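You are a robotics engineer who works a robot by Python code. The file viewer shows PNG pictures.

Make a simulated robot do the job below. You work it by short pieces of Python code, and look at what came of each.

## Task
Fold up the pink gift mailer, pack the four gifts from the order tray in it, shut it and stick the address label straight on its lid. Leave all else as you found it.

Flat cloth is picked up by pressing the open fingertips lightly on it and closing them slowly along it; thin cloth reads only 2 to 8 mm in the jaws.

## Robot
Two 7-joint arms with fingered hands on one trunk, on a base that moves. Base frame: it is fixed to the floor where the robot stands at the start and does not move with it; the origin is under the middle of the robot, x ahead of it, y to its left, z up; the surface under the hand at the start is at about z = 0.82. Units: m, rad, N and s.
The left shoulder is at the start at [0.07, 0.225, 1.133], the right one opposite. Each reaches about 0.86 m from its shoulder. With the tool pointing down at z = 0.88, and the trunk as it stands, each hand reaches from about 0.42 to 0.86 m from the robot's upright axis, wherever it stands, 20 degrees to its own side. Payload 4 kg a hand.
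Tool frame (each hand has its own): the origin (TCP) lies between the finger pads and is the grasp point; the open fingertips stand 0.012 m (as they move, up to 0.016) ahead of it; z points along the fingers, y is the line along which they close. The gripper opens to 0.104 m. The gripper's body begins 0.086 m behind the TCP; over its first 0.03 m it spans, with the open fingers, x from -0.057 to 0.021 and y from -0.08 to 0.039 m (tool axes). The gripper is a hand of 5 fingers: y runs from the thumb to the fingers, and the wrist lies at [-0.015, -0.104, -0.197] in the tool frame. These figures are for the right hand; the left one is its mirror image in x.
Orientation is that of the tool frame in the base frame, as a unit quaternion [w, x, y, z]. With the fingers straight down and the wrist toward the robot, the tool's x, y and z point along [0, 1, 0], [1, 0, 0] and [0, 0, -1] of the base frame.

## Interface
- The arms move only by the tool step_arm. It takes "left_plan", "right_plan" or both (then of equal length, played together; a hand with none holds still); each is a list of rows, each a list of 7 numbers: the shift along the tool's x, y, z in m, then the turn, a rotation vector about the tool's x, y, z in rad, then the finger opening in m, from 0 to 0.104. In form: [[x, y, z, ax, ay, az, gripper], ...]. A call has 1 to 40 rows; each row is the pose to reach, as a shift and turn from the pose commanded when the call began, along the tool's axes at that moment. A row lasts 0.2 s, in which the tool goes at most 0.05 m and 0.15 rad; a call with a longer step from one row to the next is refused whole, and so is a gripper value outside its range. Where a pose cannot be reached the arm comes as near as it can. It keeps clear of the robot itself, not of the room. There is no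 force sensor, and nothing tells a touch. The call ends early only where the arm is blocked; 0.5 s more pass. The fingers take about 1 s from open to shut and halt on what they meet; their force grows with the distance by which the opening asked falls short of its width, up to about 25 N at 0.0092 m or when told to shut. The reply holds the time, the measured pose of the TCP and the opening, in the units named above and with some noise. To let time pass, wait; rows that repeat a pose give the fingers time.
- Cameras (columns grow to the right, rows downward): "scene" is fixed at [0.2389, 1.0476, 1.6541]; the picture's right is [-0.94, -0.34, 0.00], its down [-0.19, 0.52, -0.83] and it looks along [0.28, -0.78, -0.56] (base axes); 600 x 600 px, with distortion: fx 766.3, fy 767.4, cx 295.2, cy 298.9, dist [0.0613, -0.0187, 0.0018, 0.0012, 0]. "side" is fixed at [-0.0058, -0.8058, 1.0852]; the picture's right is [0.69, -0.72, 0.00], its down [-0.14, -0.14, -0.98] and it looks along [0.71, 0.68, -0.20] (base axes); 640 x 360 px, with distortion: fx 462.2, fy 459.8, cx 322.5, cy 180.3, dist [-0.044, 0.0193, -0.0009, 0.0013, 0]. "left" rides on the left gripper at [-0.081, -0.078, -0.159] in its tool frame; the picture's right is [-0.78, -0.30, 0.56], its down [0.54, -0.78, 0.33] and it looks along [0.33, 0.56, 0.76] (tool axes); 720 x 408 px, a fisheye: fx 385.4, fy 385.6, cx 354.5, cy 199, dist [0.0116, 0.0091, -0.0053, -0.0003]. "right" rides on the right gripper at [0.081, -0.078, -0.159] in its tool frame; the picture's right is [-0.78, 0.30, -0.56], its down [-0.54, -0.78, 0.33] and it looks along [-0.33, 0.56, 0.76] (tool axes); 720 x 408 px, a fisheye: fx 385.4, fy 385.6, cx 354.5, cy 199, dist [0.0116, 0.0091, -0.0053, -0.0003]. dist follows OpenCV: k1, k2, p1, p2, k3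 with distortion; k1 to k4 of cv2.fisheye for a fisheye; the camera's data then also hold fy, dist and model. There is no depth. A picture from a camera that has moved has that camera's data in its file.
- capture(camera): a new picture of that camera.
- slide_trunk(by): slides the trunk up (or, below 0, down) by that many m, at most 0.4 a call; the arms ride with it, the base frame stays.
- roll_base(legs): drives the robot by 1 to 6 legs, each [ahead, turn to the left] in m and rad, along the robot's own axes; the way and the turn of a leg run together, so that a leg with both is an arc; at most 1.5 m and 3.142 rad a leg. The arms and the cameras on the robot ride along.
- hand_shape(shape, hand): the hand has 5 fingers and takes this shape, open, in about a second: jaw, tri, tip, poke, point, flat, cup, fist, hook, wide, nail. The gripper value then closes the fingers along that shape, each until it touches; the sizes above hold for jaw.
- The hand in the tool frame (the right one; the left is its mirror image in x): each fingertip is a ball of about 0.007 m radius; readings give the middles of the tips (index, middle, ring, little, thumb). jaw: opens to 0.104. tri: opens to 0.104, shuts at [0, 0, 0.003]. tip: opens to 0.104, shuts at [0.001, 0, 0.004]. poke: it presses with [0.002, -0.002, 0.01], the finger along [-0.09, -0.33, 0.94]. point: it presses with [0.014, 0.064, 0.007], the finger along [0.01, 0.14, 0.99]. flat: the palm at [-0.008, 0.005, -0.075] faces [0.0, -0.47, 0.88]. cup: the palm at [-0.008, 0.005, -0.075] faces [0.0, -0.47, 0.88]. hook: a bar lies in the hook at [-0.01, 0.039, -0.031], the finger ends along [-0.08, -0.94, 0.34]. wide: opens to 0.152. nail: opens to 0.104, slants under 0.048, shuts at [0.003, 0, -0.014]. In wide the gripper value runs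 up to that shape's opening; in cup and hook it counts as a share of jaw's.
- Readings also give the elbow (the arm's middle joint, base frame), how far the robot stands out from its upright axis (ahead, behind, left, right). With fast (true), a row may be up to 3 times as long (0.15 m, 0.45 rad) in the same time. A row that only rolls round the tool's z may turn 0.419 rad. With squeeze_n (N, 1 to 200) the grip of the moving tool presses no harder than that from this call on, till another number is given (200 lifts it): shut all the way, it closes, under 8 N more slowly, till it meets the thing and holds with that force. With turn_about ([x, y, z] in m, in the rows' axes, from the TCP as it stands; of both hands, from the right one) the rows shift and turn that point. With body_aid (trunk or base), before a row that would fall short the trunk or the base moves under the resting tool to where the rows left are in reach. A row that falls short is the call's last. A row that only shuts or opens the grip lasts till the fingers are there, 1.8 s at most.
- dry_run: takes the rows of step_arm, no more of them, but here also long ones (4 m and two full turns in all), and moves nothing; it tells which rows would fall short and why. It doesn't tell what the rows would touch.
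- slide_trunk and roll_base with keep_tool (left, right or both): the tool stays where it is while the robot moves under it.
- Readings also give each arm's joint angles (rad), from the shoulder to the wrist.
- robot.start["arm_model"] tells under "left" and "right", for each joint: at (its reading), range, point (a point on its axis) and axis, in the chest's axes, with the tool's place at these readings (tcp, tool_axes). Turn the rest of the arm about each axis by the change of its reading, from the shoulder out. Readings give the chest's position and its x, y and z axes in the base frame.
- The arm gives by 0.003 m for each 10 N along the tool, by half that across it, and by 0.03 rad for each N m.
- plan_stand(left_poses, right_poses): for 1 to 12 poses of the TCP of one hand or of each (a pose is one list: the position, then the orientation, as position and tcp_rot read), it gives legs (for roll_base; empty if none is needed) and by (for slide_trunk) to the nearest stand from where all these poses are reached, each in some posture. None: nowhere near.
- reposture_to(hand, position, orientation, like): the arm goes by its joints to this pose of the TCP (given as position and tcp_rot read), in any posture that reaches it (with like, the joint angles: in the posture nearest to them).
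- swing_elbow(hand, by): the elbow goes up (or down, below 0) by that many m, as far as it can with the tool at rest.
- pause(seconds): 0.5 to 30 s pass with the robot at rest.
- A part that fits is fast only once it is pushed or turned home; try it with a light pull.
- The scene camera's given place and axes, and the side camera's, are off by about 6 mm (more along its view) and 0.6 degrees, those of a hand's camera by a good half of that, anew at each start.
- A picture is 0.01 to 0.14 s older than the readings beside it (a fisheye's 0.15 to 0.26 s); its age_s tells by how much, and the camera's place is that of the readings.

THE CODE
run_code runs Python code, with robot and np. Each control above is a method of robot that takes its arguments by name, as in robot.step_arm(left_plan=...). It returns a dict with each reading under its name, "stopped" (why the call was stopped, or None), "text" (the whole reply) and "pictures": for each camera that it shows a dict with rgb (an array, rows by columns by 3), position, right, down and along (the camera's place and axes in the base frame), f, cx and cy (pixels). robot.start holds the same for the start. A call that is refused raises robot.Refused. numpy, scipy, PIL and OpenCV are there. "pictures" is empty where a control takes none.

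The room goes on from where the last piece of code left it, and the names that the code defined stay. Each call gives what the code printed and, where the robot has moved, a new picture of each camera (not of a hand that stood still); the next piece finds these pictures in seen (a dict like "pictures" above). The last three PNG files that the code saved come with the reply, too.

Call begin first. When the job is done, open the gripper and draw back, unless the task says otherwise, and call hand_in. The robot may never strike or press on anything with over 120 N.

Request:
begin()

```text
The code runs in /workdir/runs/start0.
clock: 0.0
left_position: [0.6148, 0.0154, 1.0413]
left_tcp_rot: [0.0, 0.706, 0.708, 0.0]
left_finger_gap: 0.1037
left_shape: jaw
left_fingertips: [[-0.0054, 0.0583, 0.0032], [0.0111, 0.0588, 0.0041], [0.0284, 0.0597, -0.0005], [0.0426, 0.0568, -0.0193], [0.0006, -0.058, 0.0022]]
left_joint angles: [1.133, -0.073, -0.538, 1.52, 0.199, -1.972, 0.592]
left_elbow: [0.3751, 0.1898, 1.0112]
right_position: [0.3912, -0.431, 0.9623]
right_tcp_rot: [-0.001, 0.707, 0.707, -0.001]
right_finger_gap: 0.1035
right_shape: jaw
right_fingertips: [[0.0062, 0.0583, 0.0028], [-0.0113, 0.0588, 0.0039], [-0.0271, 0.0587, -0.0001], [-0.0431, 0.0576, -0.0189], [0.0, -0.0587, 0.0025]]
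right_joint angles: [-0.028, 2.557, -0.651, 2.255, 0.908, 0.045, 1.388]
right_elbow: [0.0915, -0.4186, 1.3975]
trunk travel left (down, up): [-0.628, 0.312]
robot x, y, heading: [-0.0024, -0.0046, 0.0]
stands out: [0.69, 0.27, 0.308, 0.5]
chest position: [-0.0012, -0.0007, 1.1338]
chest axes: [[1.0, 0.0, -0.0002], [0.0, 1.0, 0.0002], [0.0002, -0.0002, 1.0]]
at 0 s; pictures: scene, right, left, side
```

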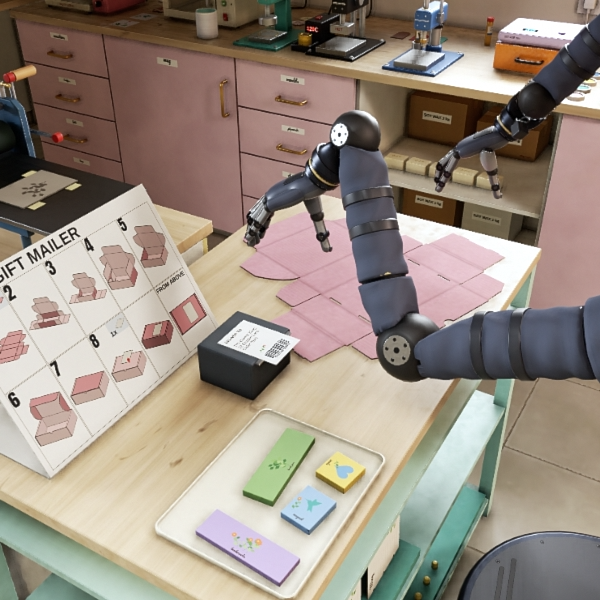

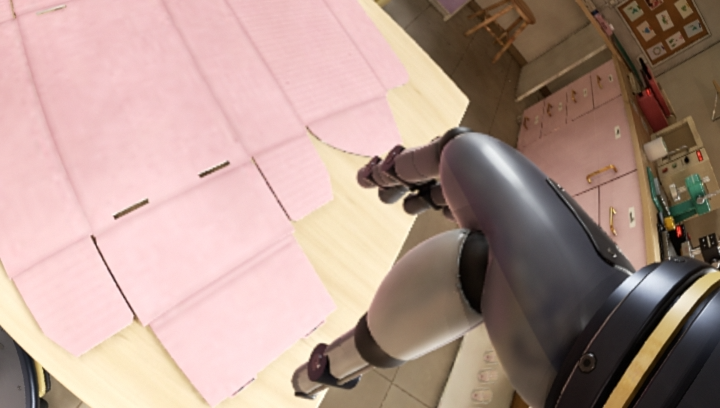

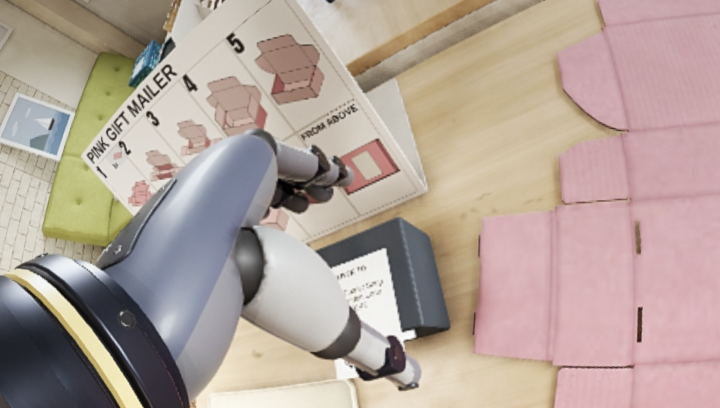

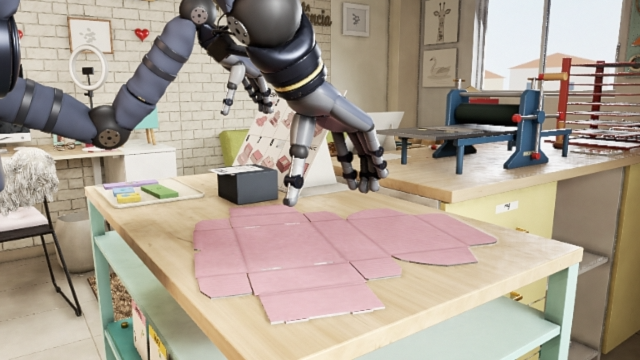

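```python
import cv2, json, os
from PIL import Image
print(robot.start.keys())
for k,v in robot.start['pictures'].items():
    print(k,{a:(b if a!='rgb' else b.shape) for a,b in v.items()})
print(json.dumps(robot.start['arm_model']))
def save(name,rgb,box=None,s=2):
    im=Image.fromarray(rgb)
    if box: im=im.crop(box)
    im=im.resize((int(im.width*s),int(im.height*s)),Image.LANCZOS); im.save(name)
P0=robot.start['pictures']
save('a.png',P0['scene']['rgb'],(0,170,240,490),4)
save('b.png',P0['left']['rgb'],(60,0,460,260),3)
save('c.png',P0['side']['rgb'],(80,140,540,340),3)
print(os.listdir('.'))
```

```text
dict_keys(['stopped', 'text', 'clock', 'left_position', 'left_tcp_rot', 'left_finger_gap', 'left_shape', 'left_fingertips', 'left_joint angles', 'left_elbow', 'right_position', 'right_tcp_rot', 'right_finger_gap', 'right_shape', 'right_fingertips', 'right_joint angles', 'right_elbow', 'trunk travel left (down, up)', 'robot x, y, heading', 'stands out', 'chest position', 'chest axes', 'pictures', 'arm_model'])
scene {'position': array([0.2389, 1.0476, 1.6541]), 'right': array([-0.9414, -0.3372,  0.    ]), 'down': array([-0.1876,  0.5238, -0.8309]), 'along': array([ 0.2802, -0.7823, -0.5564]), 'f': 766.3, 'cx': 295.2, 'cy': 298.9, 'fy': 767.4, 'dist': array([ 0.0613, -0.0187,  0.0018,  0.0012,  0.    ]), 'model': 'radial', 'age_s': 0.025, 'rgb': (600, 600, 3)}
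right {'position': array([ 0.3136, -0.3498,  1.1232]), 'right': array([ 0.2975, -0.7758,  0.5565]), 'down': array([-0.7765, -0.5357, -0.3318]), 'along': array([ 0.5555, -0.3334, -0.7618]), 'f': 385.4, 'cx': 354.5, 'cy': 199.0, 'fy': 385.6, 'dist': array([ 0.0116,  0.0091, -0.0053, -0.0003]), 'model': 'fisheye', 'age_s': 0.199, 'rgb': (408, 720, 3)}
left {'position': array([ 0.5363, -0.0651,  1.2007]), 'right': array([-0.2948, -0.7755, -0.5583]), 'down': array([-0.7772,  0.5345, -0.3322]), 'along': array([ 0.556 ,  0.3359, -0.7603]), 'f': 385.4, 'cx': 354.5, 'cy': 199.0, 'fy': 385.6, 'dist': array([ 0.0116,  0.0091, -0.0053, -0.0003]), 'model': 'fisheye', 'age_s': 0.173, 'rgb': (408, 720, 3)}
side {'position': array([-0.0058, -0.8058,  1.0852]), 'right': array([ 0.6911, -0.7228,  0.    ]), 'down': array([-0.1418, -0.1356, -0.9806]), 'along': array([ 0.7087,  0.6777, -0.1962]), 'f': 462.2, 'cx': 322.5, 'cy': 180.3, 'fy': 459.8, 'dist': array([-0.044 ,  0.0193, -0.0009,  0.0013,  0.    ]), 'model': 'radial', 'age_s': 0.037, 'rgb': (360, 640, 3)}
{"left": {"at": [1.13254, -0.07365, -0.53686, 1.52018, 0.19949, -1.97205, 0.59114], "range": [[-1.15192, 2.96706], [-0.40143, 2.56563], [-2.56563, 2.56563], [0.03491, 2.51327], [-2.86234, 2.86234], [-2.00713, 2.00713], [-3.00197, 3.00197]], "point": [[0.0698, 0.1552, 0.0001], [0.0698, 0.2252, 0.0], [0.1592, 0.2179, -0.0418], [0.3744, 0.1907, -0.1237], [0.4294, 0.1388, -0.0564], [0.5086, 0.0307, 0.1063], [0.5417, 0.0308, 0.0624]], "axis": [[0.0, -1.0, 0.0002], [0.4242, 0.0001, 0.9055], [-0.9031, 0.0736, 0.4231], [-0.2742, -0.8571, -0.4362], [-0.3757, 0.513, -0.7718], [-0.4442, -0.8306, -0.3358], [-0.602, -0.0009, 0.7985]], "slides": [false, false, false, false, false, false, false], "tcp": [0.6131, 0.0159, -0.0909], "tool_axes": [[-0.0009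, 1.0, 0.0004], [1.0, 0.0009, 0.0002], [0.0002, 0.0004, -1.0]]}, "right": {"at": [-0.02705, 2.55656, -0.65171, 2.25479, 0.90792, 0.04468, 1.38841], "range": [[-1.15192, 2.96706], [-0.40143, 2.56563], [-2.56563, 2.56563], [0.03491, 2.51327], [-2.86234, 2.86234], [-2.00713, 2.00713], [-3.00197, 3.00197]], "point": [[0.0698, -0.1548, 0.0001], [0.0698, -0.2248, 0.0001], [0.072, -0.2795, 0.0826], [0.0929, -0.4171, 0.268], [0.1622, -0.4364, 0.1968], [0.2876, -0.4455, 0.0276], [0.3207, -0.4454, -0.0163]], "axis": [[0.0, -1.0, 0.0002], [-0.9996, 0.0, 0.0269], [0.0224, -0.5521, 0.8335], [0.6182, 0.6629, 0.4224], [0.5948, -0.0432, -0.8027], [0.7855, -0.1812, 0.5917], [0.6018, 0.0008, -0.7986]], "slides": [false, false, false, false, false, false, false], "tcp": [0.392, -0.4303, -0.1696], "tool_axes": [[-0.0007, 1.0, 0.0005], [1.0, 0.0007, 0.0], [0.0, 0.0005, -1.0]]}}
['now.json', '.link', '.new', 'a.png', '.mark', 'c.png', '.shown', 'printed.txt', 'pics', 'b.png']
at 0 s; pictures: a.png, b.png, c.png
```

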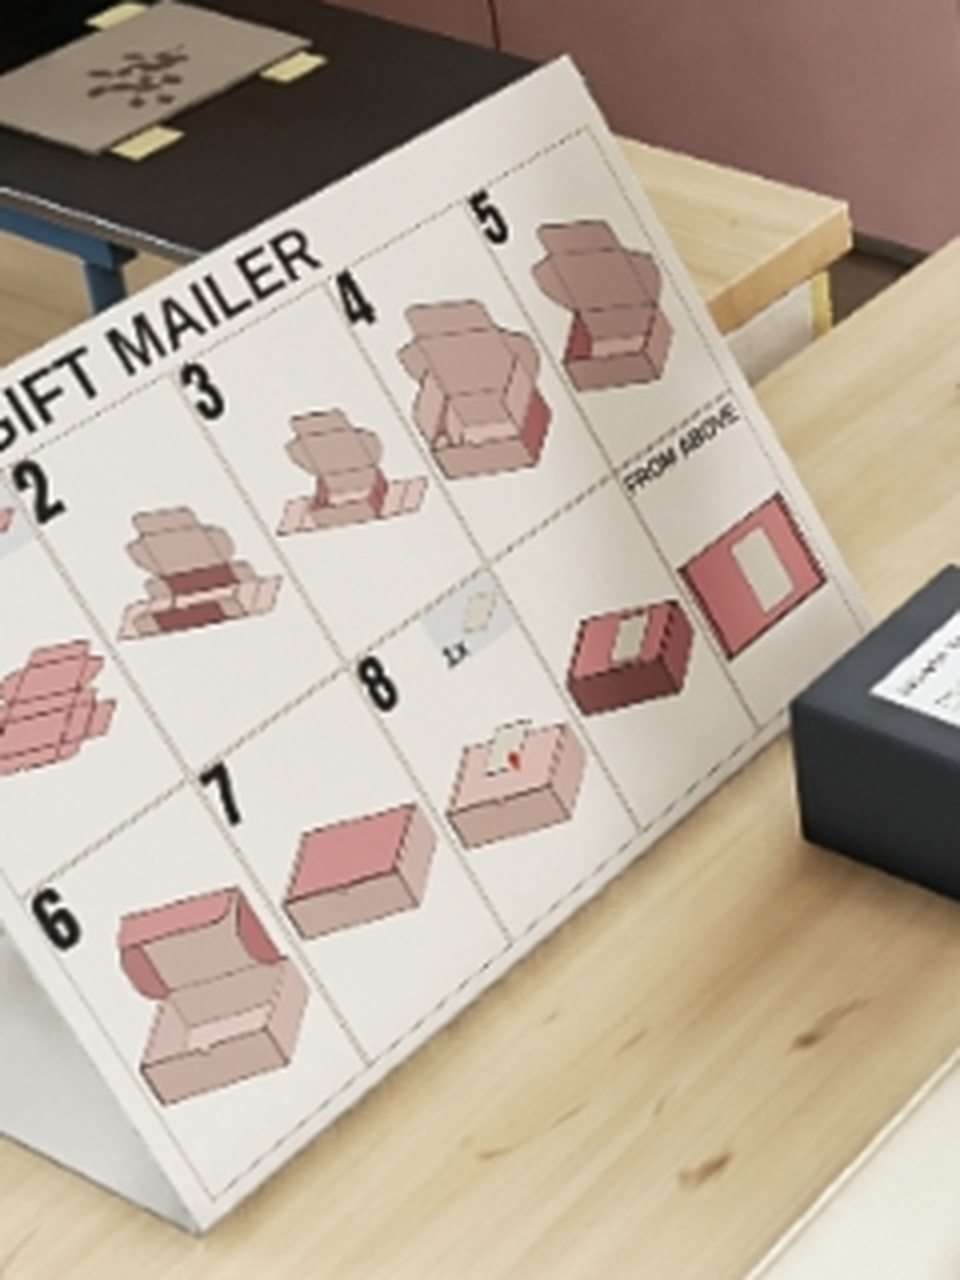

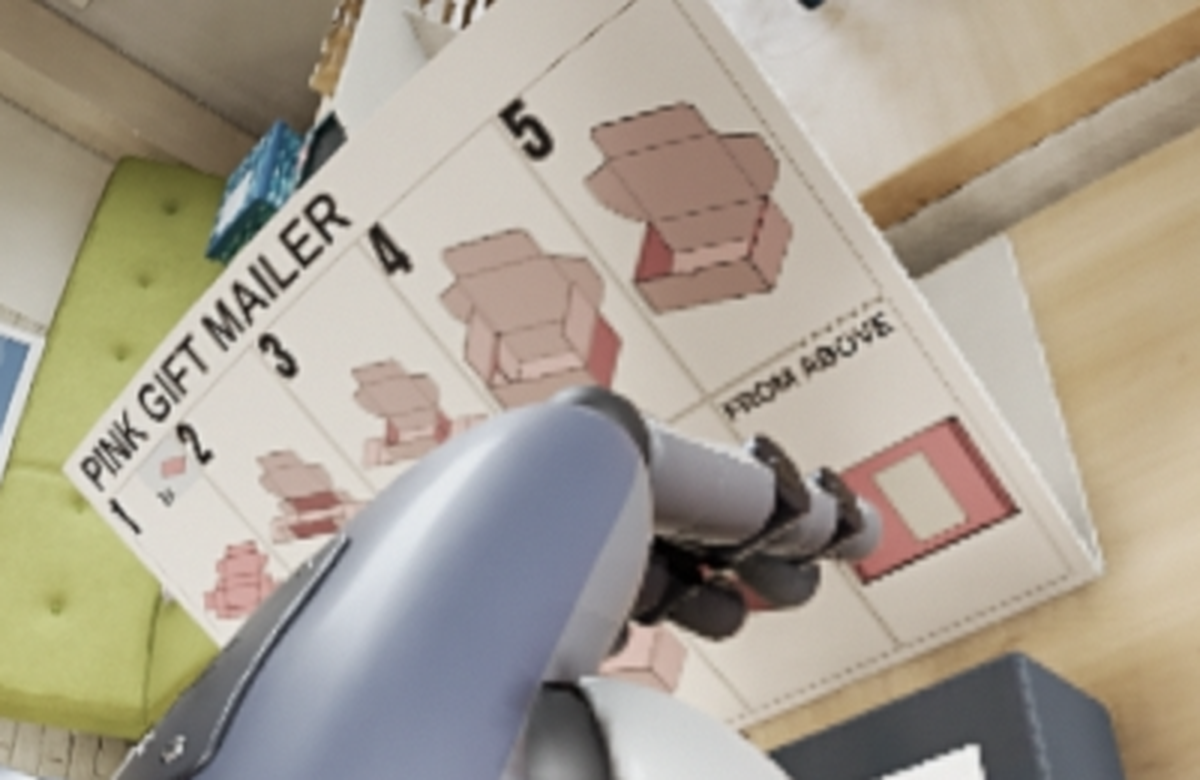

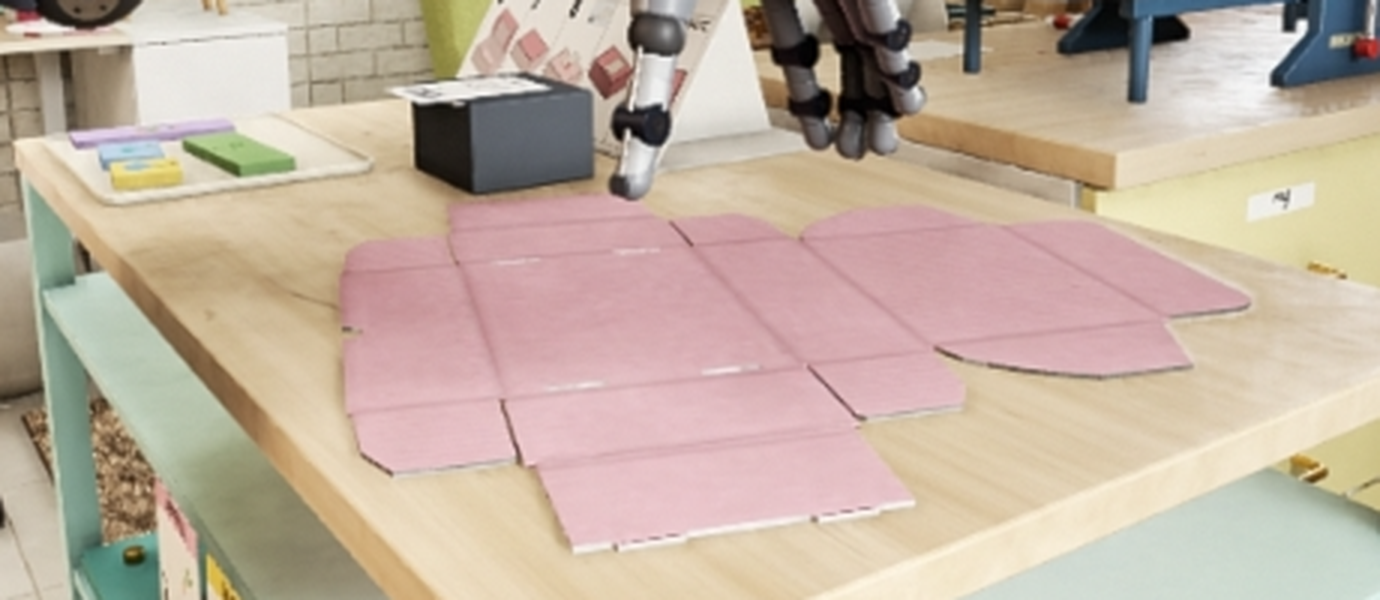

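```python
lib = r'''
import numpy as np, cv2
from PIL import Image, ImageDraw
from scipy.spatial.transform import Rotation as Rot, Slerp
np.set_printoptions(precision=4, suppress=True, linewidth=160)
def A(*a): return np.array(a,float) if len(a)>1 else np.array(a[0],float)
def unit(v): v=np.array(v,float); return v/np.linalg.norm(v)
def save(name,rgb,box=None,s=2):
    im=Image.fromarray(rgb)
    if box: im=im.crop(box)
    im=im.resize((int(im.width*s),int(im.height*s)),Image.LANCZOS); im.save(name)
def camR(c): return np.array([c['right'],c['down'],c['along']],float)
def proj(c,P):
    P=np.asarray(P,float); sh=P.shape[:-1]; P=P.reshape(-1,3)
    X=(P-c['position'])@camR(c).T
    d=c['dist']
    if c['model']=='fisheye':
        r=np.hypot(X[:,0],X[:,1]); th=np.arctan2(r,X[:,2])
        td=th*(1+d[0]*th**2+d[1]*th**4+d[2]*th**6+d[3]*th**8)
        s=td/np.maximum(r,1e-9); x=X[:,0]*s; y=X[:,1]*s
        bad=th>1.45
    else:
        z=np.maximum(X[:,2],1e-6); a=X[:,0]/z; b=X[:,1]/z; r2=a*a+b*b
        k=1+d[0]*r2+d[1]*r2**2+d[4]*r2**3
        x=a*k+2*d[2]*a*b+d[3]*(r2+2*a*a); y=b*k+d[2]*(r2+2*b*b)+2*d[3]*a*b
        bad=(X[:,2]<=0)|(r2>1.2)
    uv=np.stack([c['f']*x+c['cx'],c['fy']*y+c['cy']],-1); uv[bad]=-1e4
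    return uv.reshape(*sh,2)
def ray(c,u,v):
    K=np.array([[c['f'],0,c['cx']],[0,c['fy'],c['cy']],[0,0,1.]])
    p=np.array([[[u,v]]],float)
    if c['model']=='fisheye': q=cv2.fisheye.undistortPoints(p,K,np.array(c['dist'],float))[0,0]
    else: q=cv2.undistortPoints(p,K,np.array(c['dist'],float))[0,0]
    return unit(camR(c).T@np.array([q[0],q[1],1]))
def onz(c,u,v,z):
    d=ray(c,u,v); return c['position']+d*(z-c['position'][2])/d[2]
def onplane(c,u,v,p,n):
    d=ray(c,u,v); return c['position']+d*np.dot(A(p)-c['position'],n)/np.dot(d,n)
def tri(*obs):
    M=np.zeros((3,3)); b=np.zeros(3); R=[]
    for c,u,v in obs:
        d=ray(c,u,v); N=np.eye(3)-np.outer(d,d); M+=N; b+=N@c['position']; R.append((N,c['position']))
    p=np.linalg.solve(M,b); return p,[round(float(np.linalg.norm(N@(p-o))),4) for N,o in R]
def ortho(c,x0,x1,y0,y1,z,res=0.0007,grid=0.05,name=None):
    # up = +x, left = +y
    xs=np.arange(x1,x0,-res); ys=np.arange(y1,y0,-res)
    X,Y=np.meshgrid(xs,ys,indexing='ij')
    uv=proj(c,np.stack([X,Y,np.full_like(X,z)],-1)).astype(np.float32)
    im=cv2.remap(c['rgb'],uv[...,0],uv[...,1],cv2.INTER_CUBIC)
    if grid:
        ov=im.copy()
        for x in np.arange(np.ceil(x0/grid)*grid,x1,grid):
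            r=int(round((x1-x)/res)); cv2.line(ov,(0,r),(im.shape[1],r),(0,0,255),1)
        for y in np.arange(np.ceil(y0/grid)*grid,y1,grid):
            q=int(round((y1-y)/res)); cv2.line(ov,(q,0),(q,im.shape[0]),(0,0,255),1)
        im=cv2.addWeighted(im,.75,ov,.25,0)
        for x in np.arange(np.ceil(x0/grid)*grid,x1,grid):
            r=int(round((x1-x)/res)); cv2.putText(im,'%.2f'%x,(2,r-2),0,.42,(0,0,255),1,cv2.LINE_AA)
        for y in np.arange(np.ceil(y0/grid)*grid,y1,grid):
            q=int(round((y1-y)/res)); cv2.putText(im,'%.2f'%y,(q+2,12),0,.42,(0,0,255),1,cv2.LINE_AA)
    if name: Image.fromarray(im).save(name)
    return im
def q2R(q): return Rot.from_quat([q[1],q[2],q[3],q[0]]).as_matrix()
def R2q(R): q=Rot.from_matrix(R).as_quat(); return [float(q[3]),float(q[0]),float(q[1]),float(q[2])]
def rot(ax,deg):
    if isinstance(ax,str): ax=np.eye(3)['xyz'.index(ax)]
    return Rot.from_rotvec(unit(ax)*np.radians(deg)).as_matrix()
R0=np.array([[0,1,0],[1,0,0],[0,0,-1.]]).T
'''
open('lib.py','w').write(lib); exec(lib)
ortho(P0['scene'],0.15,0.95,-0.6,0.7,0.82,0.001,name='a.png')
ortho(P0['right'],0.15,0.95,-0.6,0.2,0.82,0.0008,name='b.png')
ortho(P0['left'],0.15,0.95,-0.4,0.4,0.82,0.0008,name='c.png')
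```

```text
at 0 s; pictures: a.png, b.png, c.png
```

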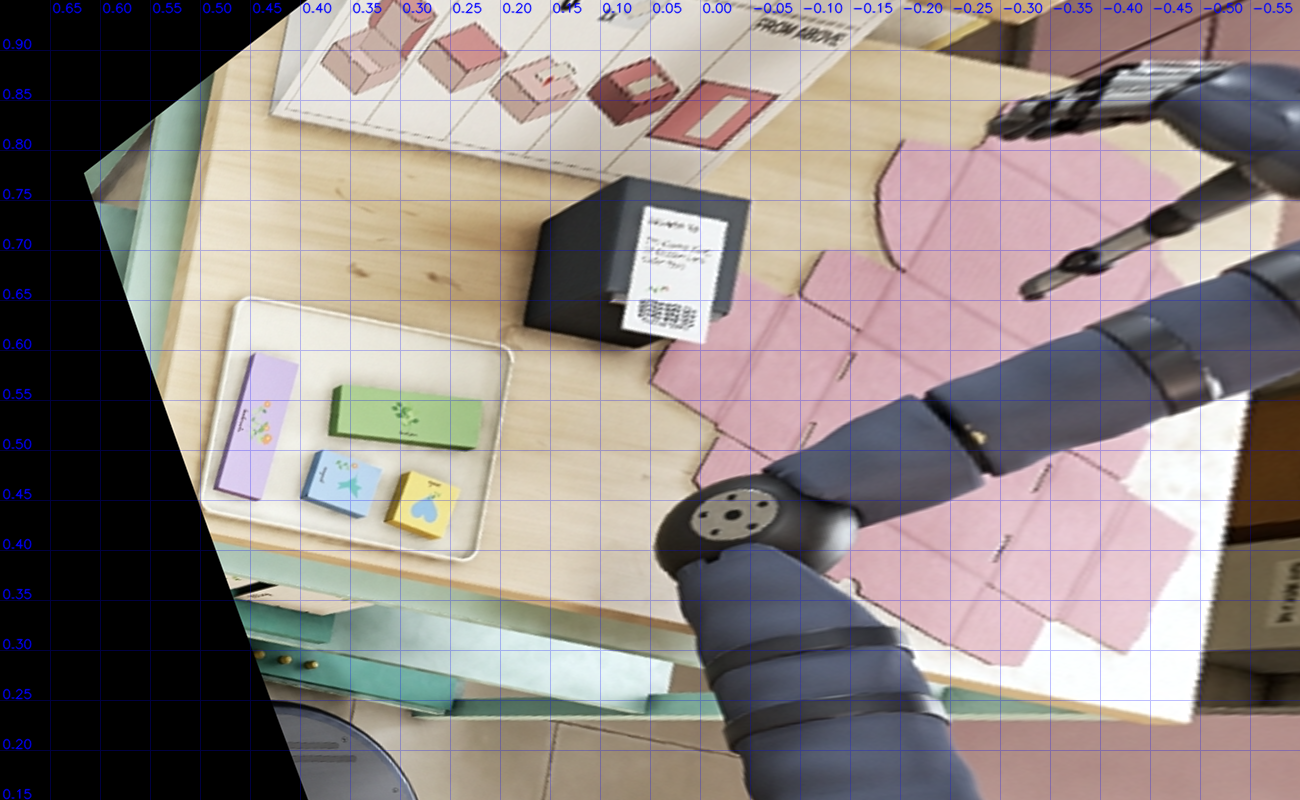

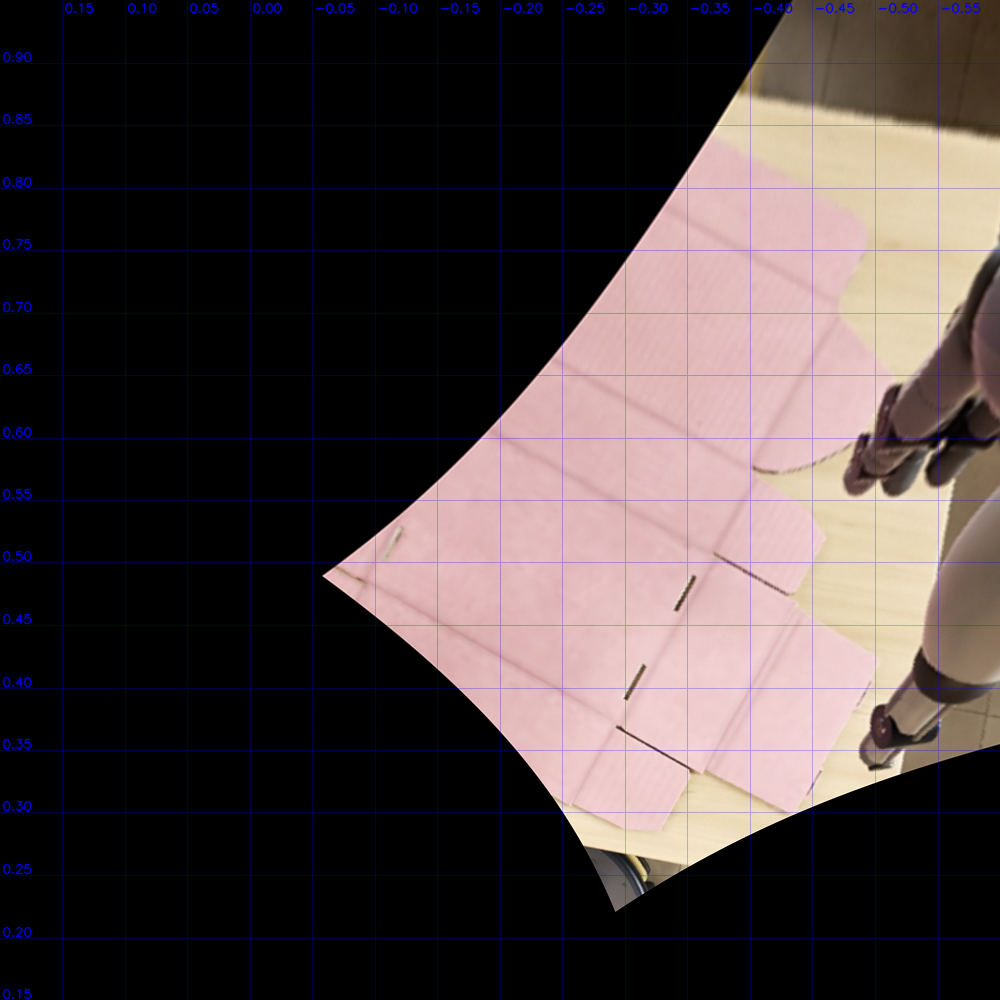

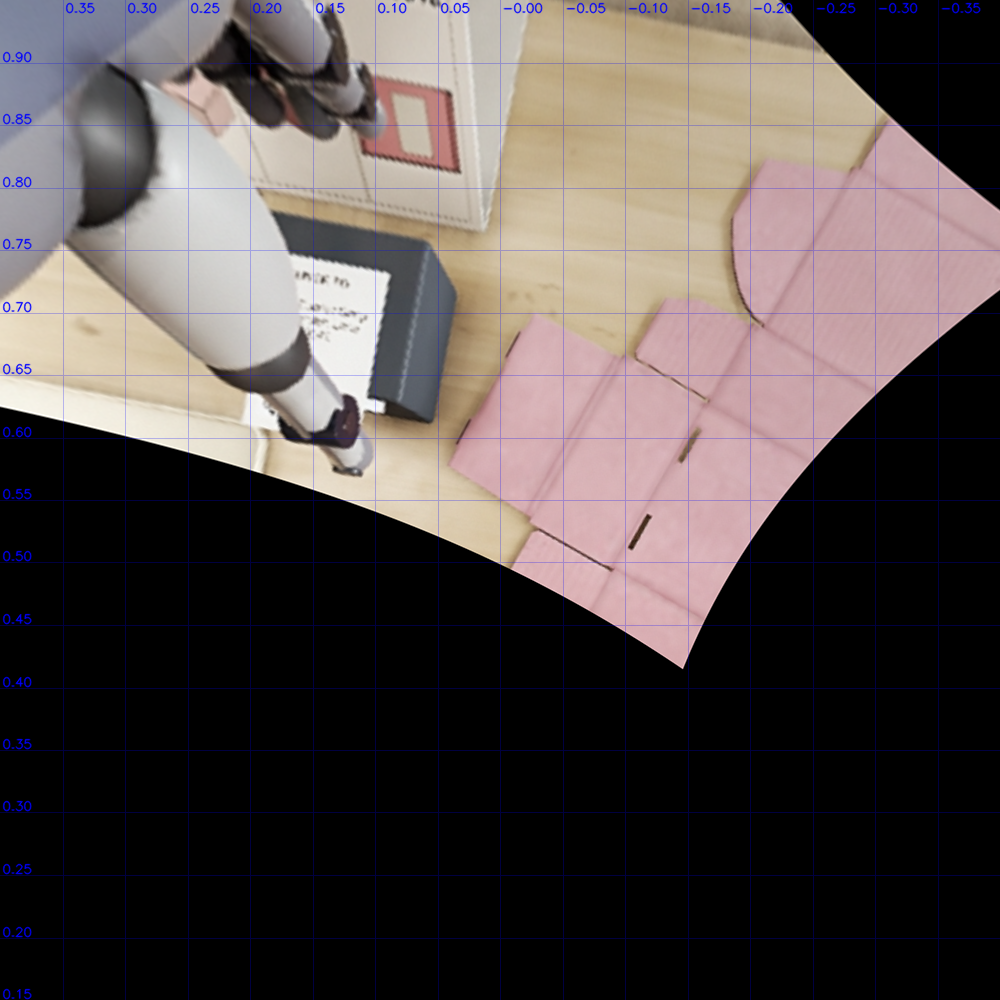

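```python
lib2 = r'''
S={'last':robot.start}
CMD={}
def sync(h,r=None):
    r=r or S['last']; g=CMD[h][2] if h in CMD else 0.104
    CMD[h]=[A(r[h+'_position']),q2R(r[h+'_tcp_rot']),g]
def meas(h):
    r=S['last']; return A(r[h+'_position']),q2R(r[h+'_tcp_rot'])
def tips(h):
    p,R=meas(h); return p+A(S['last'][h+'_fingertips'])@R.T
def angd(Ra,Rb): return np.linalg.norm(Rot.from_matrix(Ra.T@Rb).as_rotvec())
def nsteps(a,b,v,w): return max(1,int(np.ceil(max(np.linalg.norm(b[0]-a[0])/v,angd(a[1],b[1])/w)-1e-6)))
def lerp(a,b,t):
    rv=Rot.from_matrix(a[1].T@b[1]).as_rotvec()
    return [a[0]+(b[0]-a[0])*t,a[1]@Rot.from_rotvec(rv*t).as_matrix(),a[2]+(b[2]-a[2])*t]
def fill(h,ws):
    cur=CMD[h]; out=[]
    for w in ws:
        w=list(w)+[None]*(3-len(w))
        cur=[cur[0] if w[0] is None else A(w[0]),cur[1] if w[1] is None else w[1],cur[2] if w[2] is None else w[2]]
        out.append(cur)
    return out
def rows_of(base,ps):
    return [[float(x) for x in list(base[1].T@(p[0]-base[0]))+list(Rot.from_matrix(base[1].T@p[1]).as_rotvec())+[p[2]]] for p in ps]
def report(hs=('left','right')):
    for h in hs:
        p,R=meas(h); print(h,'at',p,'err',(p-CMD[h][0])*1000,'mm %.1f deg'%np.degrees(angd(R,CMD[h][1])),'gap',S['last'][h+'_finger_gap'],'q',A(S['last'][h+'_joint angles']).round(2))
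def move(L=None,R=None,v=0.035,w=0.12,quiet=False,**kw):
    W={h:fill(h,x) for h,x in (('left',L),('right',R)) if x is not None}
    n=max(len(x) for x in W.values())
    for h in W: W[h]=W[h]+[W[h][-1]]*(n-len(W[h]))
    P={h:[] for h in W}; cur={h:CMD[h] for h in W}
    for i in range(n):
        k=max(nsteps(cur[h],W[h][i],v,w) for h in W)
        for h in W:
            P[h]+=[lerp(cur[h],W[h][i],(j+1)/k) for j in range(k)]; cur[h]=W[h][i]
    N=len(next(iter(P.values()))); i=0; ok=True
    while i<N:
        j=min(N,i+40)
        while j>i+1 and max(angd(CMD[h][1],p[1]) for h in P for p in P[h][i:j])>2.6: j-=1
        r=robot.step_arm(**{h+'_plan':rows_of(CMD[h],P[h][i:j]) for h in P},**kw); S['last']=r
        for h in P: CMD[h]=list(P[h][j-1])
        if r['stopped']:
            print('STOPPED',r['stopped']); print(r['text'][:400]); ok=False
            for h in P: sync(h)
            break
        i=j
    if not quiet: report(list(P))
    return ok
def go(h,p=None,R=None,g=None,**kw):
    return move(**{h[0].upper():[(p,R,g)]},**kw)
def path(h,ws,**kw): return move(**{h[0].upper():ws},**kw)
def dry(h,ws):
    r=robot.dry_run(**{h+'_plan':rows_of(CMD[h],fill(h,ws))}); return r['text']
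def cap(c):
    r=robot.capture(camera=c); return r['pictures'][c]
def shape(h,s):
    S['last']=robot.hand_shape(shape=s,hand=h); CMD[h][2]=0.152 if s=='wide' else 0.104
CAM={'right':(A(0.081,-0.078,-0.159),np.array([[-0.78,0.30,-0.56],[-0.54,-0.78,0.33],[-0.33,0.56,0.76]])),
     'left':(A(-0.081,-0.078,-0.159),np.array([[-0.78,-0.30,0.56],[0.54,-0.78,0.33],[0.33,0.56,0.76]]))}
'''
open('lib2.py','w').write(lib2); exec(lib2)
sync('left'); sync('right')
CMD['left'][1]=R0.copy(); CMD['right'][1]=R0.copy()
Rl=rot('z',35)@rot('y',-20)@R0
print(dry('left',[(A(0.60,0.30,1.06),Rl)]))
```

```text
every row is in reach
left fingertips at the last pose, as now bent (base frame): [[0.647, 0.327, 1.078], [0.638, 0.342, 1.078], [0.628, 0.355, 1.082], [0.612, 0.362, 1.099], [0.553, 0.269, 1.039]]
at 0 s; pictures: scene, side
```

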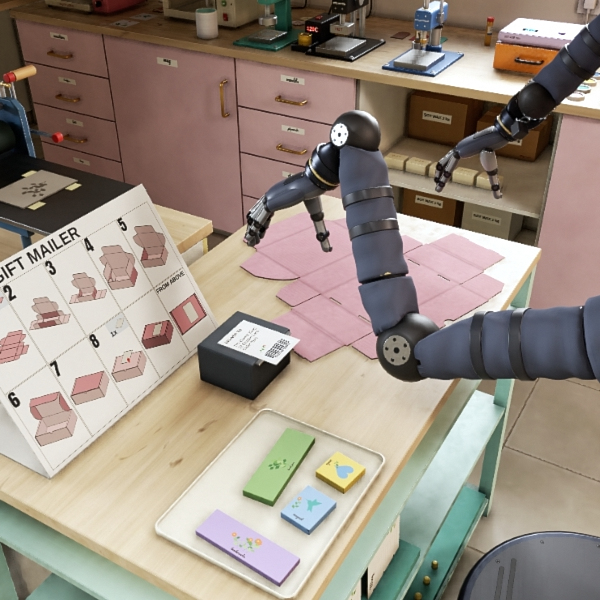

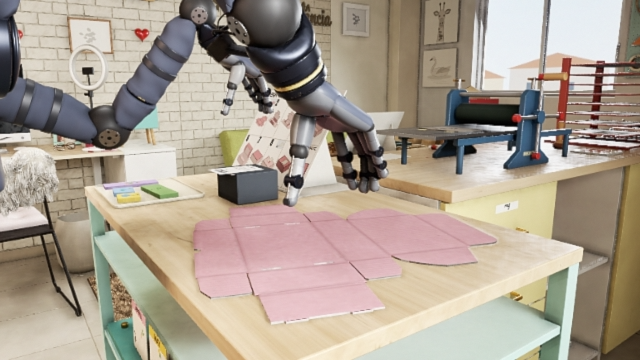

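```python
Rl=rot('z',0)@rot('y',-25)@R0
move(L=[(A(0.62,0.15,1.07),R0),(A(0.70,0.33,1.0),Rl)],R=[(A(0.47,-0.43,1.0),R0),(A(0.52,-0.43,1.02),rot('z',-10)@R0)])
c=cap('left'); save('a.png',c['rgb'],None,2)
```

```text
left at [0.6587 0.2393 1.035 ] err [-41.3 -90.7  35. ] mm 12.6 deg gap 0.1035 q [ 1.06  0.6  -0.55  1.71  0.61 -1.56  0.53]
right at [ 0.4878 -0.4306  1.0082] err [-32.2  -0.6 -11.8] mm 7.1 deg gap 0.1035 q [-0.2   2.57 -0.36  1.97 -0.46  0.2   2.97]
at 3 s; pictures: scene, right, left, side, a.png
```

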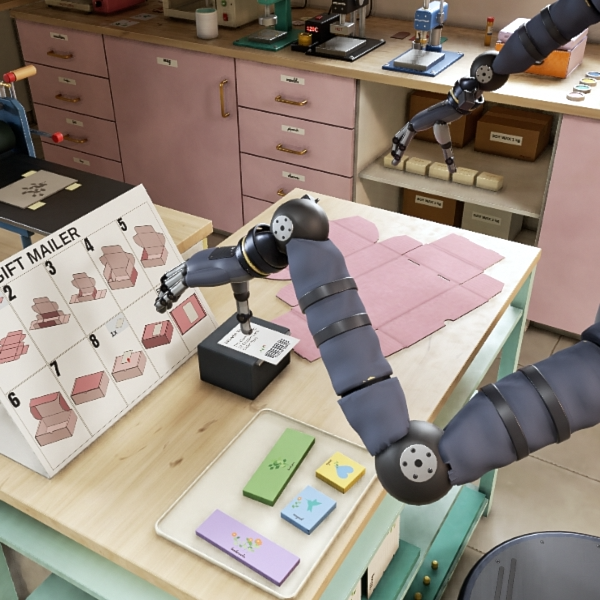

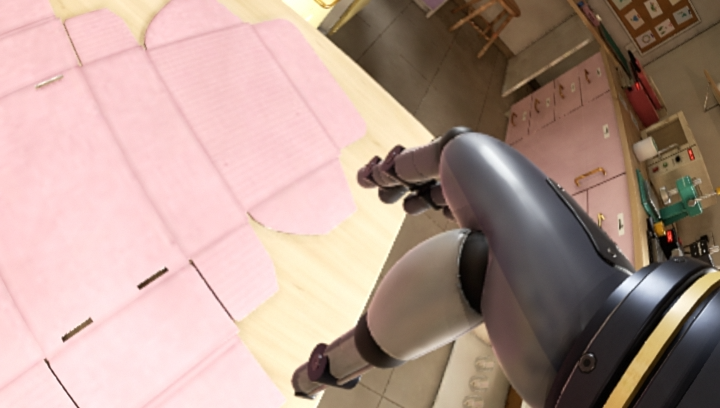

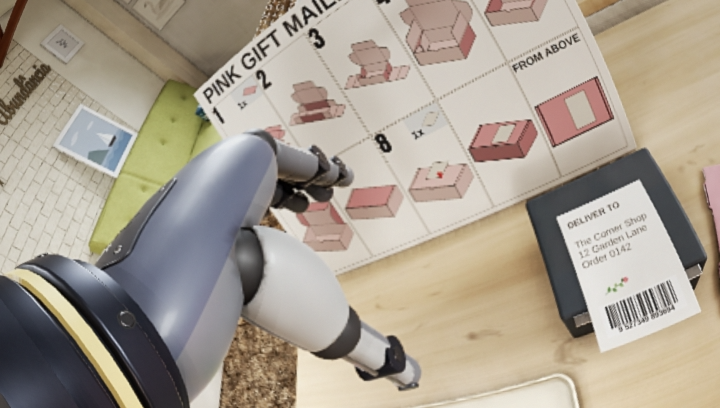

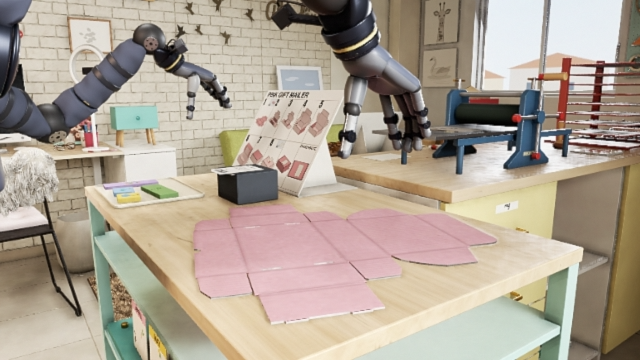

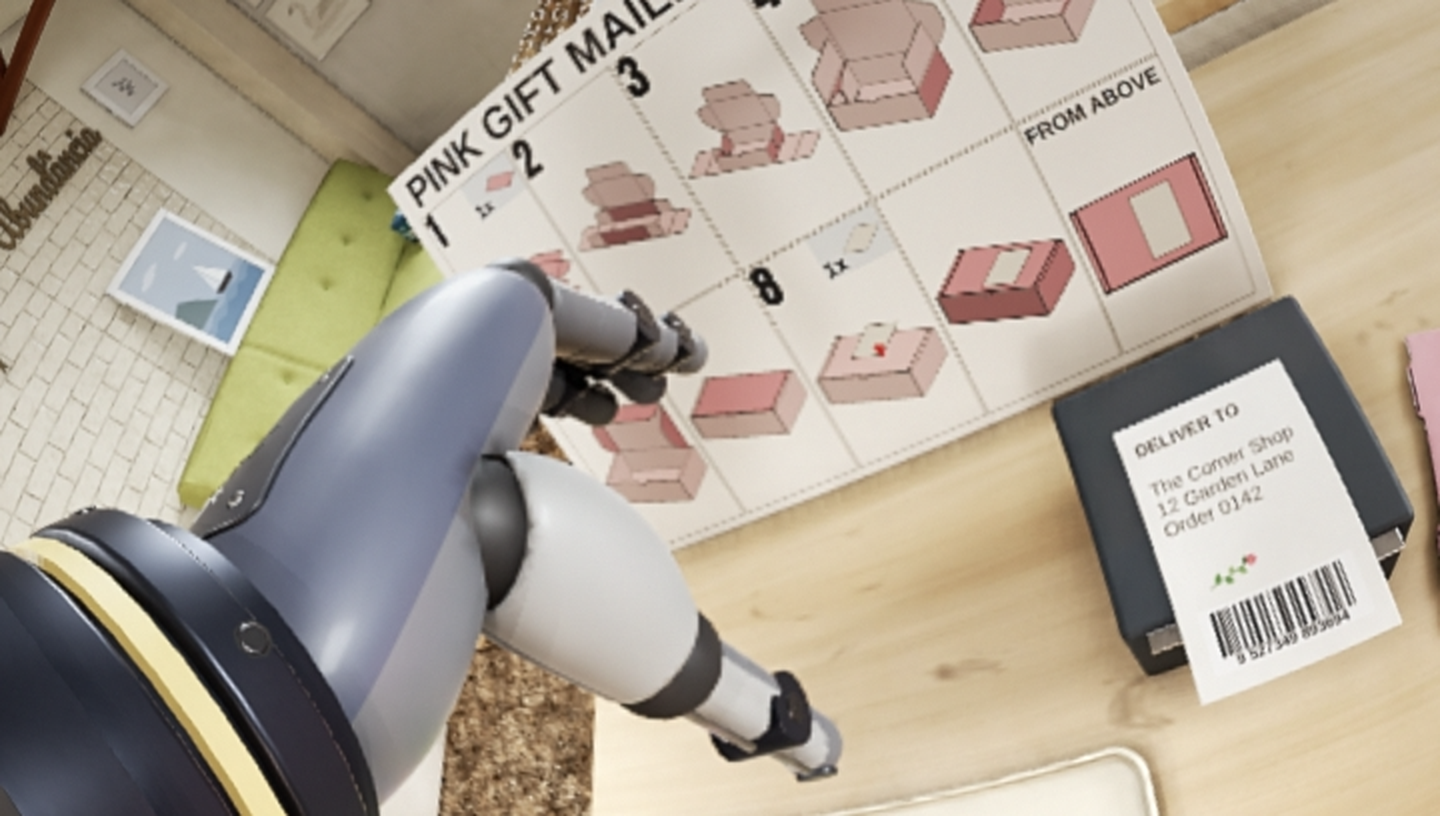

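```python
print(S['last']['text']); print({k:v for k,v in S['last'].items() if k not in('text','pictures')})
```

```text
clock: 2.6
left_position: [0.6587, 0.2393, 1.035]
left_tcp_rot: [0.078, 0.703, 0.703, 0.075]
left_finger_gap: 0.1035
left_shape: jaw
left_fingertips: [[-0.0054, 0.0583, 0.0032], [0.0111, 0.0588, 0.0041], [0.0284, 0.0597, -0.0005], [0.0426, 0.0568, -0.0193], [0.0006, -0.058, 0.0022]]
left_joint angles: [1.056, 0.597, -0.552, 1.71, 0.609, -1.559, 0.534]
left_elbow: [0.3208, 0.4031, 1.0108]
right_position: [0.4878, -0.4306, 1.0082]
right_tcp_rot: [-0.003, 0.725, 0.689, 0.003]
right_finger_gap: 0.1035
right_shape: jaw
right_fingertips: [[0.0062, 0.0583, 0.0028], [-0.0113, 0.0588, 0.0039], [-0.0271, 0.0587, -0.0001], [-0.0431, 0.0576, -0.0189], [0.0, -0.0587, 0.0025]]
right_joint angles: [-0.195, 2.571, -0.365, 1.972, -0.457, 0.201, 2.972]
right_elbow: [0.1421, -0.4091, 1.3968]
right hand out of reach, approached as far as the arm can: row 7 (row 7: joint 2, 7 at its end (1 is at the shoulder); short by 0.009 m and 0.035 rad)
left joints allow a turn about the tool's z of: [2.269, -0.873]
right joints allow a turn about the tool's z of: [0.0, -6.283]
trunk travel left (down, up): [-0.628, 0.312]
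robot x, y, heading: [-0.0024, -0.0046, 0.0]
stands out: [0.73, 0.27, 0.482, 0.495]
chest position: [-0.0012, -0.0003, 1.1339]
chest axes: [[1.0, 0.0, -0.0002], [0.0, 1.0, -0.0002], [0.0002, 0.0002, 1.0]]
{'stopped': None, 'clock': 2.6, 'left_position': [0.6587, 0.2393, 1.035], 'left_tcp_rot': [0.078, 0.703, 0.703, 0.075], 'left_finger_gap': 0.1035, 'left_shape': 'jaw', 'left_fingertips': [[-0.0054, 0.0583, 0.0032], [0.0111, 0.0588, 0.0041], [0.0284, 0.0597, -0.0005], [0.0426, 0.0568, -0.0193], [0.0006, -0.058, 0.0022]], 'left_joint angles': [1.056, 0.597, -0.552, 1.71, 0.609, -1.559, 0.534], 'left_elbow': [0.3208, 0.4031, 1.0108], 'right_position': [0.4878, -0.4306, 1.0082], 'right_tcp_rot': [-0.003, 0.725, 0.689, 0.003], 'right_finger_gap': 0.1035, 'right_shape': 'jaw', 'right_fingertips': [[0.0062, 0.0583, 0.0028], [-0.0113, 0.0588, 0.0039], [-0.0271, 0.0587, -0.0001], [-0.0431, 0.0576, -0.0189], [0.0, -0.0587, 0.0025]], 'right_joint angles': [-0.195, 2.571, -0.365, 1.972, -0.457, 0.201, 2.972], 'right_elbow': [0.1421, -0.4091, 1.3968], 'right hand out of reach, approached as far as the arm can': 'row 7 (row 7: joint 2, 7 at its end (1 is at the shoulder); short by 0.009 m and 0.035 rad)', "left joints allow a turn about the tool's z of": [2.269, -0.873], "right joints allow a turn about the tool's z of": [0.0, -6.283], 'trunk travel left (down, up)': [-0.628, 0.312], 'robot x, y, heading': [-0.0024, -0.0046, 0.0], 'stands out': [0.73, 0.27, 0.482, 0.495], 'chest position': [-0.0012, -0.0003, 1.1339], 'chest axes': [[1.0, 0.0, -0.0002], [0.0, 1.0, -0.0002], [0.0002, 0.0002, 1.0]]}
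at 3 s; pictures: none, as the robot has not moved
```

```python
lib2=lib2.replace("if r['stopped']:\n            print('STOPPED',r['stopped']); print(r['text'][:400]); ok=False","ex={k:x for k,x in r.items() if not isknown(k)}\n        if ex and not quiet: print('NOTE',ex)\n        if r['stopped'] or any('out of reach' in k for k in ex):\n            print('STOPPED',r['stopped'],ex); ok=False")
lib2+=r'''
KNOWN=set(robot.start.keys())
def isknown(k): return k in KNOWN or 'joints allow' in k
AM=robot.start['arm_model']
def fk(h,q,full=False):
    m=AM[h]; R=np.eye(3); t=np.zeros(3); pts=[]; axs=[]
    for i in range(7):
        p=A(m['point'][i]); a=A(m['axis'][i]); pts.append(R@p+t); axs.append(R@a)
        Ri=Rot.from_rotvec(a*(q[i]-m['at'][i])).as_matrix()
        t=t+R@(p-Ri@p); R=R@Ri
    P=R@A(m['tcp'])+t; T=R@A(m['tool_axes']).T
    return (P,T,np.array(pts),np.array(axs)) if full else (P,T)
def chest():
    r=S['last']; return A(r['chest position']),A(r['chest axes']).T
def ik(h,p,R,q0,ch=None,it=60,margin=0.06,pull=0.0):
    c,C=ch or chest(); p=C.T@(p-c); R=C.T@R; q=np.array(q0,float)
    rg=A(AM[h]['range']); lo=rg[:,0]+margin; hi=rg[:,1]-margin; q=np.clip(q,lo,hi)
    for k in range(it):
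        P,T,pts,axs=fk(h,q,True)
        e=np.r_[p-P,0.3*Rot.from_matrix(R@T.T).as_rotvec()]
        if np.linalg.norm(e)<3e-4 and (pull==0 or k>15): break
        J=np.vstack([np.cross(axs,P-pts).T,0.3*axs.T])
        for _ in range(3):
            Ji=J.T@np.linalg.inv(J@J.T+3e-4*np.eye(6)); dq=Ji@e
            if pull and k<15: dq=dq+(np.eye(7)-Ji@J)@(-pull*((q-(lo+hi)/2)/((hi-lo)/2))**3)
            b=((q<=lo+1e-6)&(dq<0))|((q>=hi-1e-6)&(dq>0))
            b&=np.abs(J).sum(0)>0
            if not b.any(): break
            J[:,b]=0
        dq*=min(1,0.4/max(1e-9,np.abs(dq).max())); q=np.clip(q+dq,lo,hi)
    P,T,pts,axs=fk(h,q,True)
    return q,np.linalg.norm(np.r_[p-P,0.3*Rot.from_matrix(R@T.T).as_rotvec()]),pts@C.T+c
def qnow(h): return A(S['last'][h+'_joint angles'])
def repo(h,p,R,like=None):
    kw={} if like is None else {'like':[float(x) for x in like]}
    r=robot.reposture_to(hand=h,position=[float(x) for x in p],orientation=R2q(R),**kw); S['last']=r
    CMD[h]=[A(p),R.copy(),CMD[h][2]]
    ex={k:x for k,x in r.items() if not isknown(k)}
    if ex or r['stopped']: print('NOTE',r['stopped'],ex)
    if r['stopped']: sync(h)
    report([h])
'''
_S,_C=S,CMD
open('lib2.py','w').write(lib2); exec(lib2); S.update(_S); CMD.update(_C)
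sync('left'); sync('right')
for h in ('left','right'):
    P,T=fk(h,qnow(h)); c,C=chest(); print(C@P+c-meas(h)[0])
PR1=seen['right']; PL1=seen['left']; PS1=seen['scene']; PD1=seen['side']
go('left',A(0.73,0.33,1.03),rot('y',-35)@R0)
c=cap('left'); save('a.png',c['rgb'],(250,0,720,330),3)
```

```text
[-0.0021 -0.0004  0.0002]
[-0.0015 -0.0001  0.0007]
left at [0.7307 0.3308 1.033 ] err [0.7 0.8 3. ] mm 0.4 deg gap 0.1035 q [ 0.86  0.71 -0.43  1.59  0.5  -0.95  0.42]
at 4 s; pictures: scene, left, side, a.png
```

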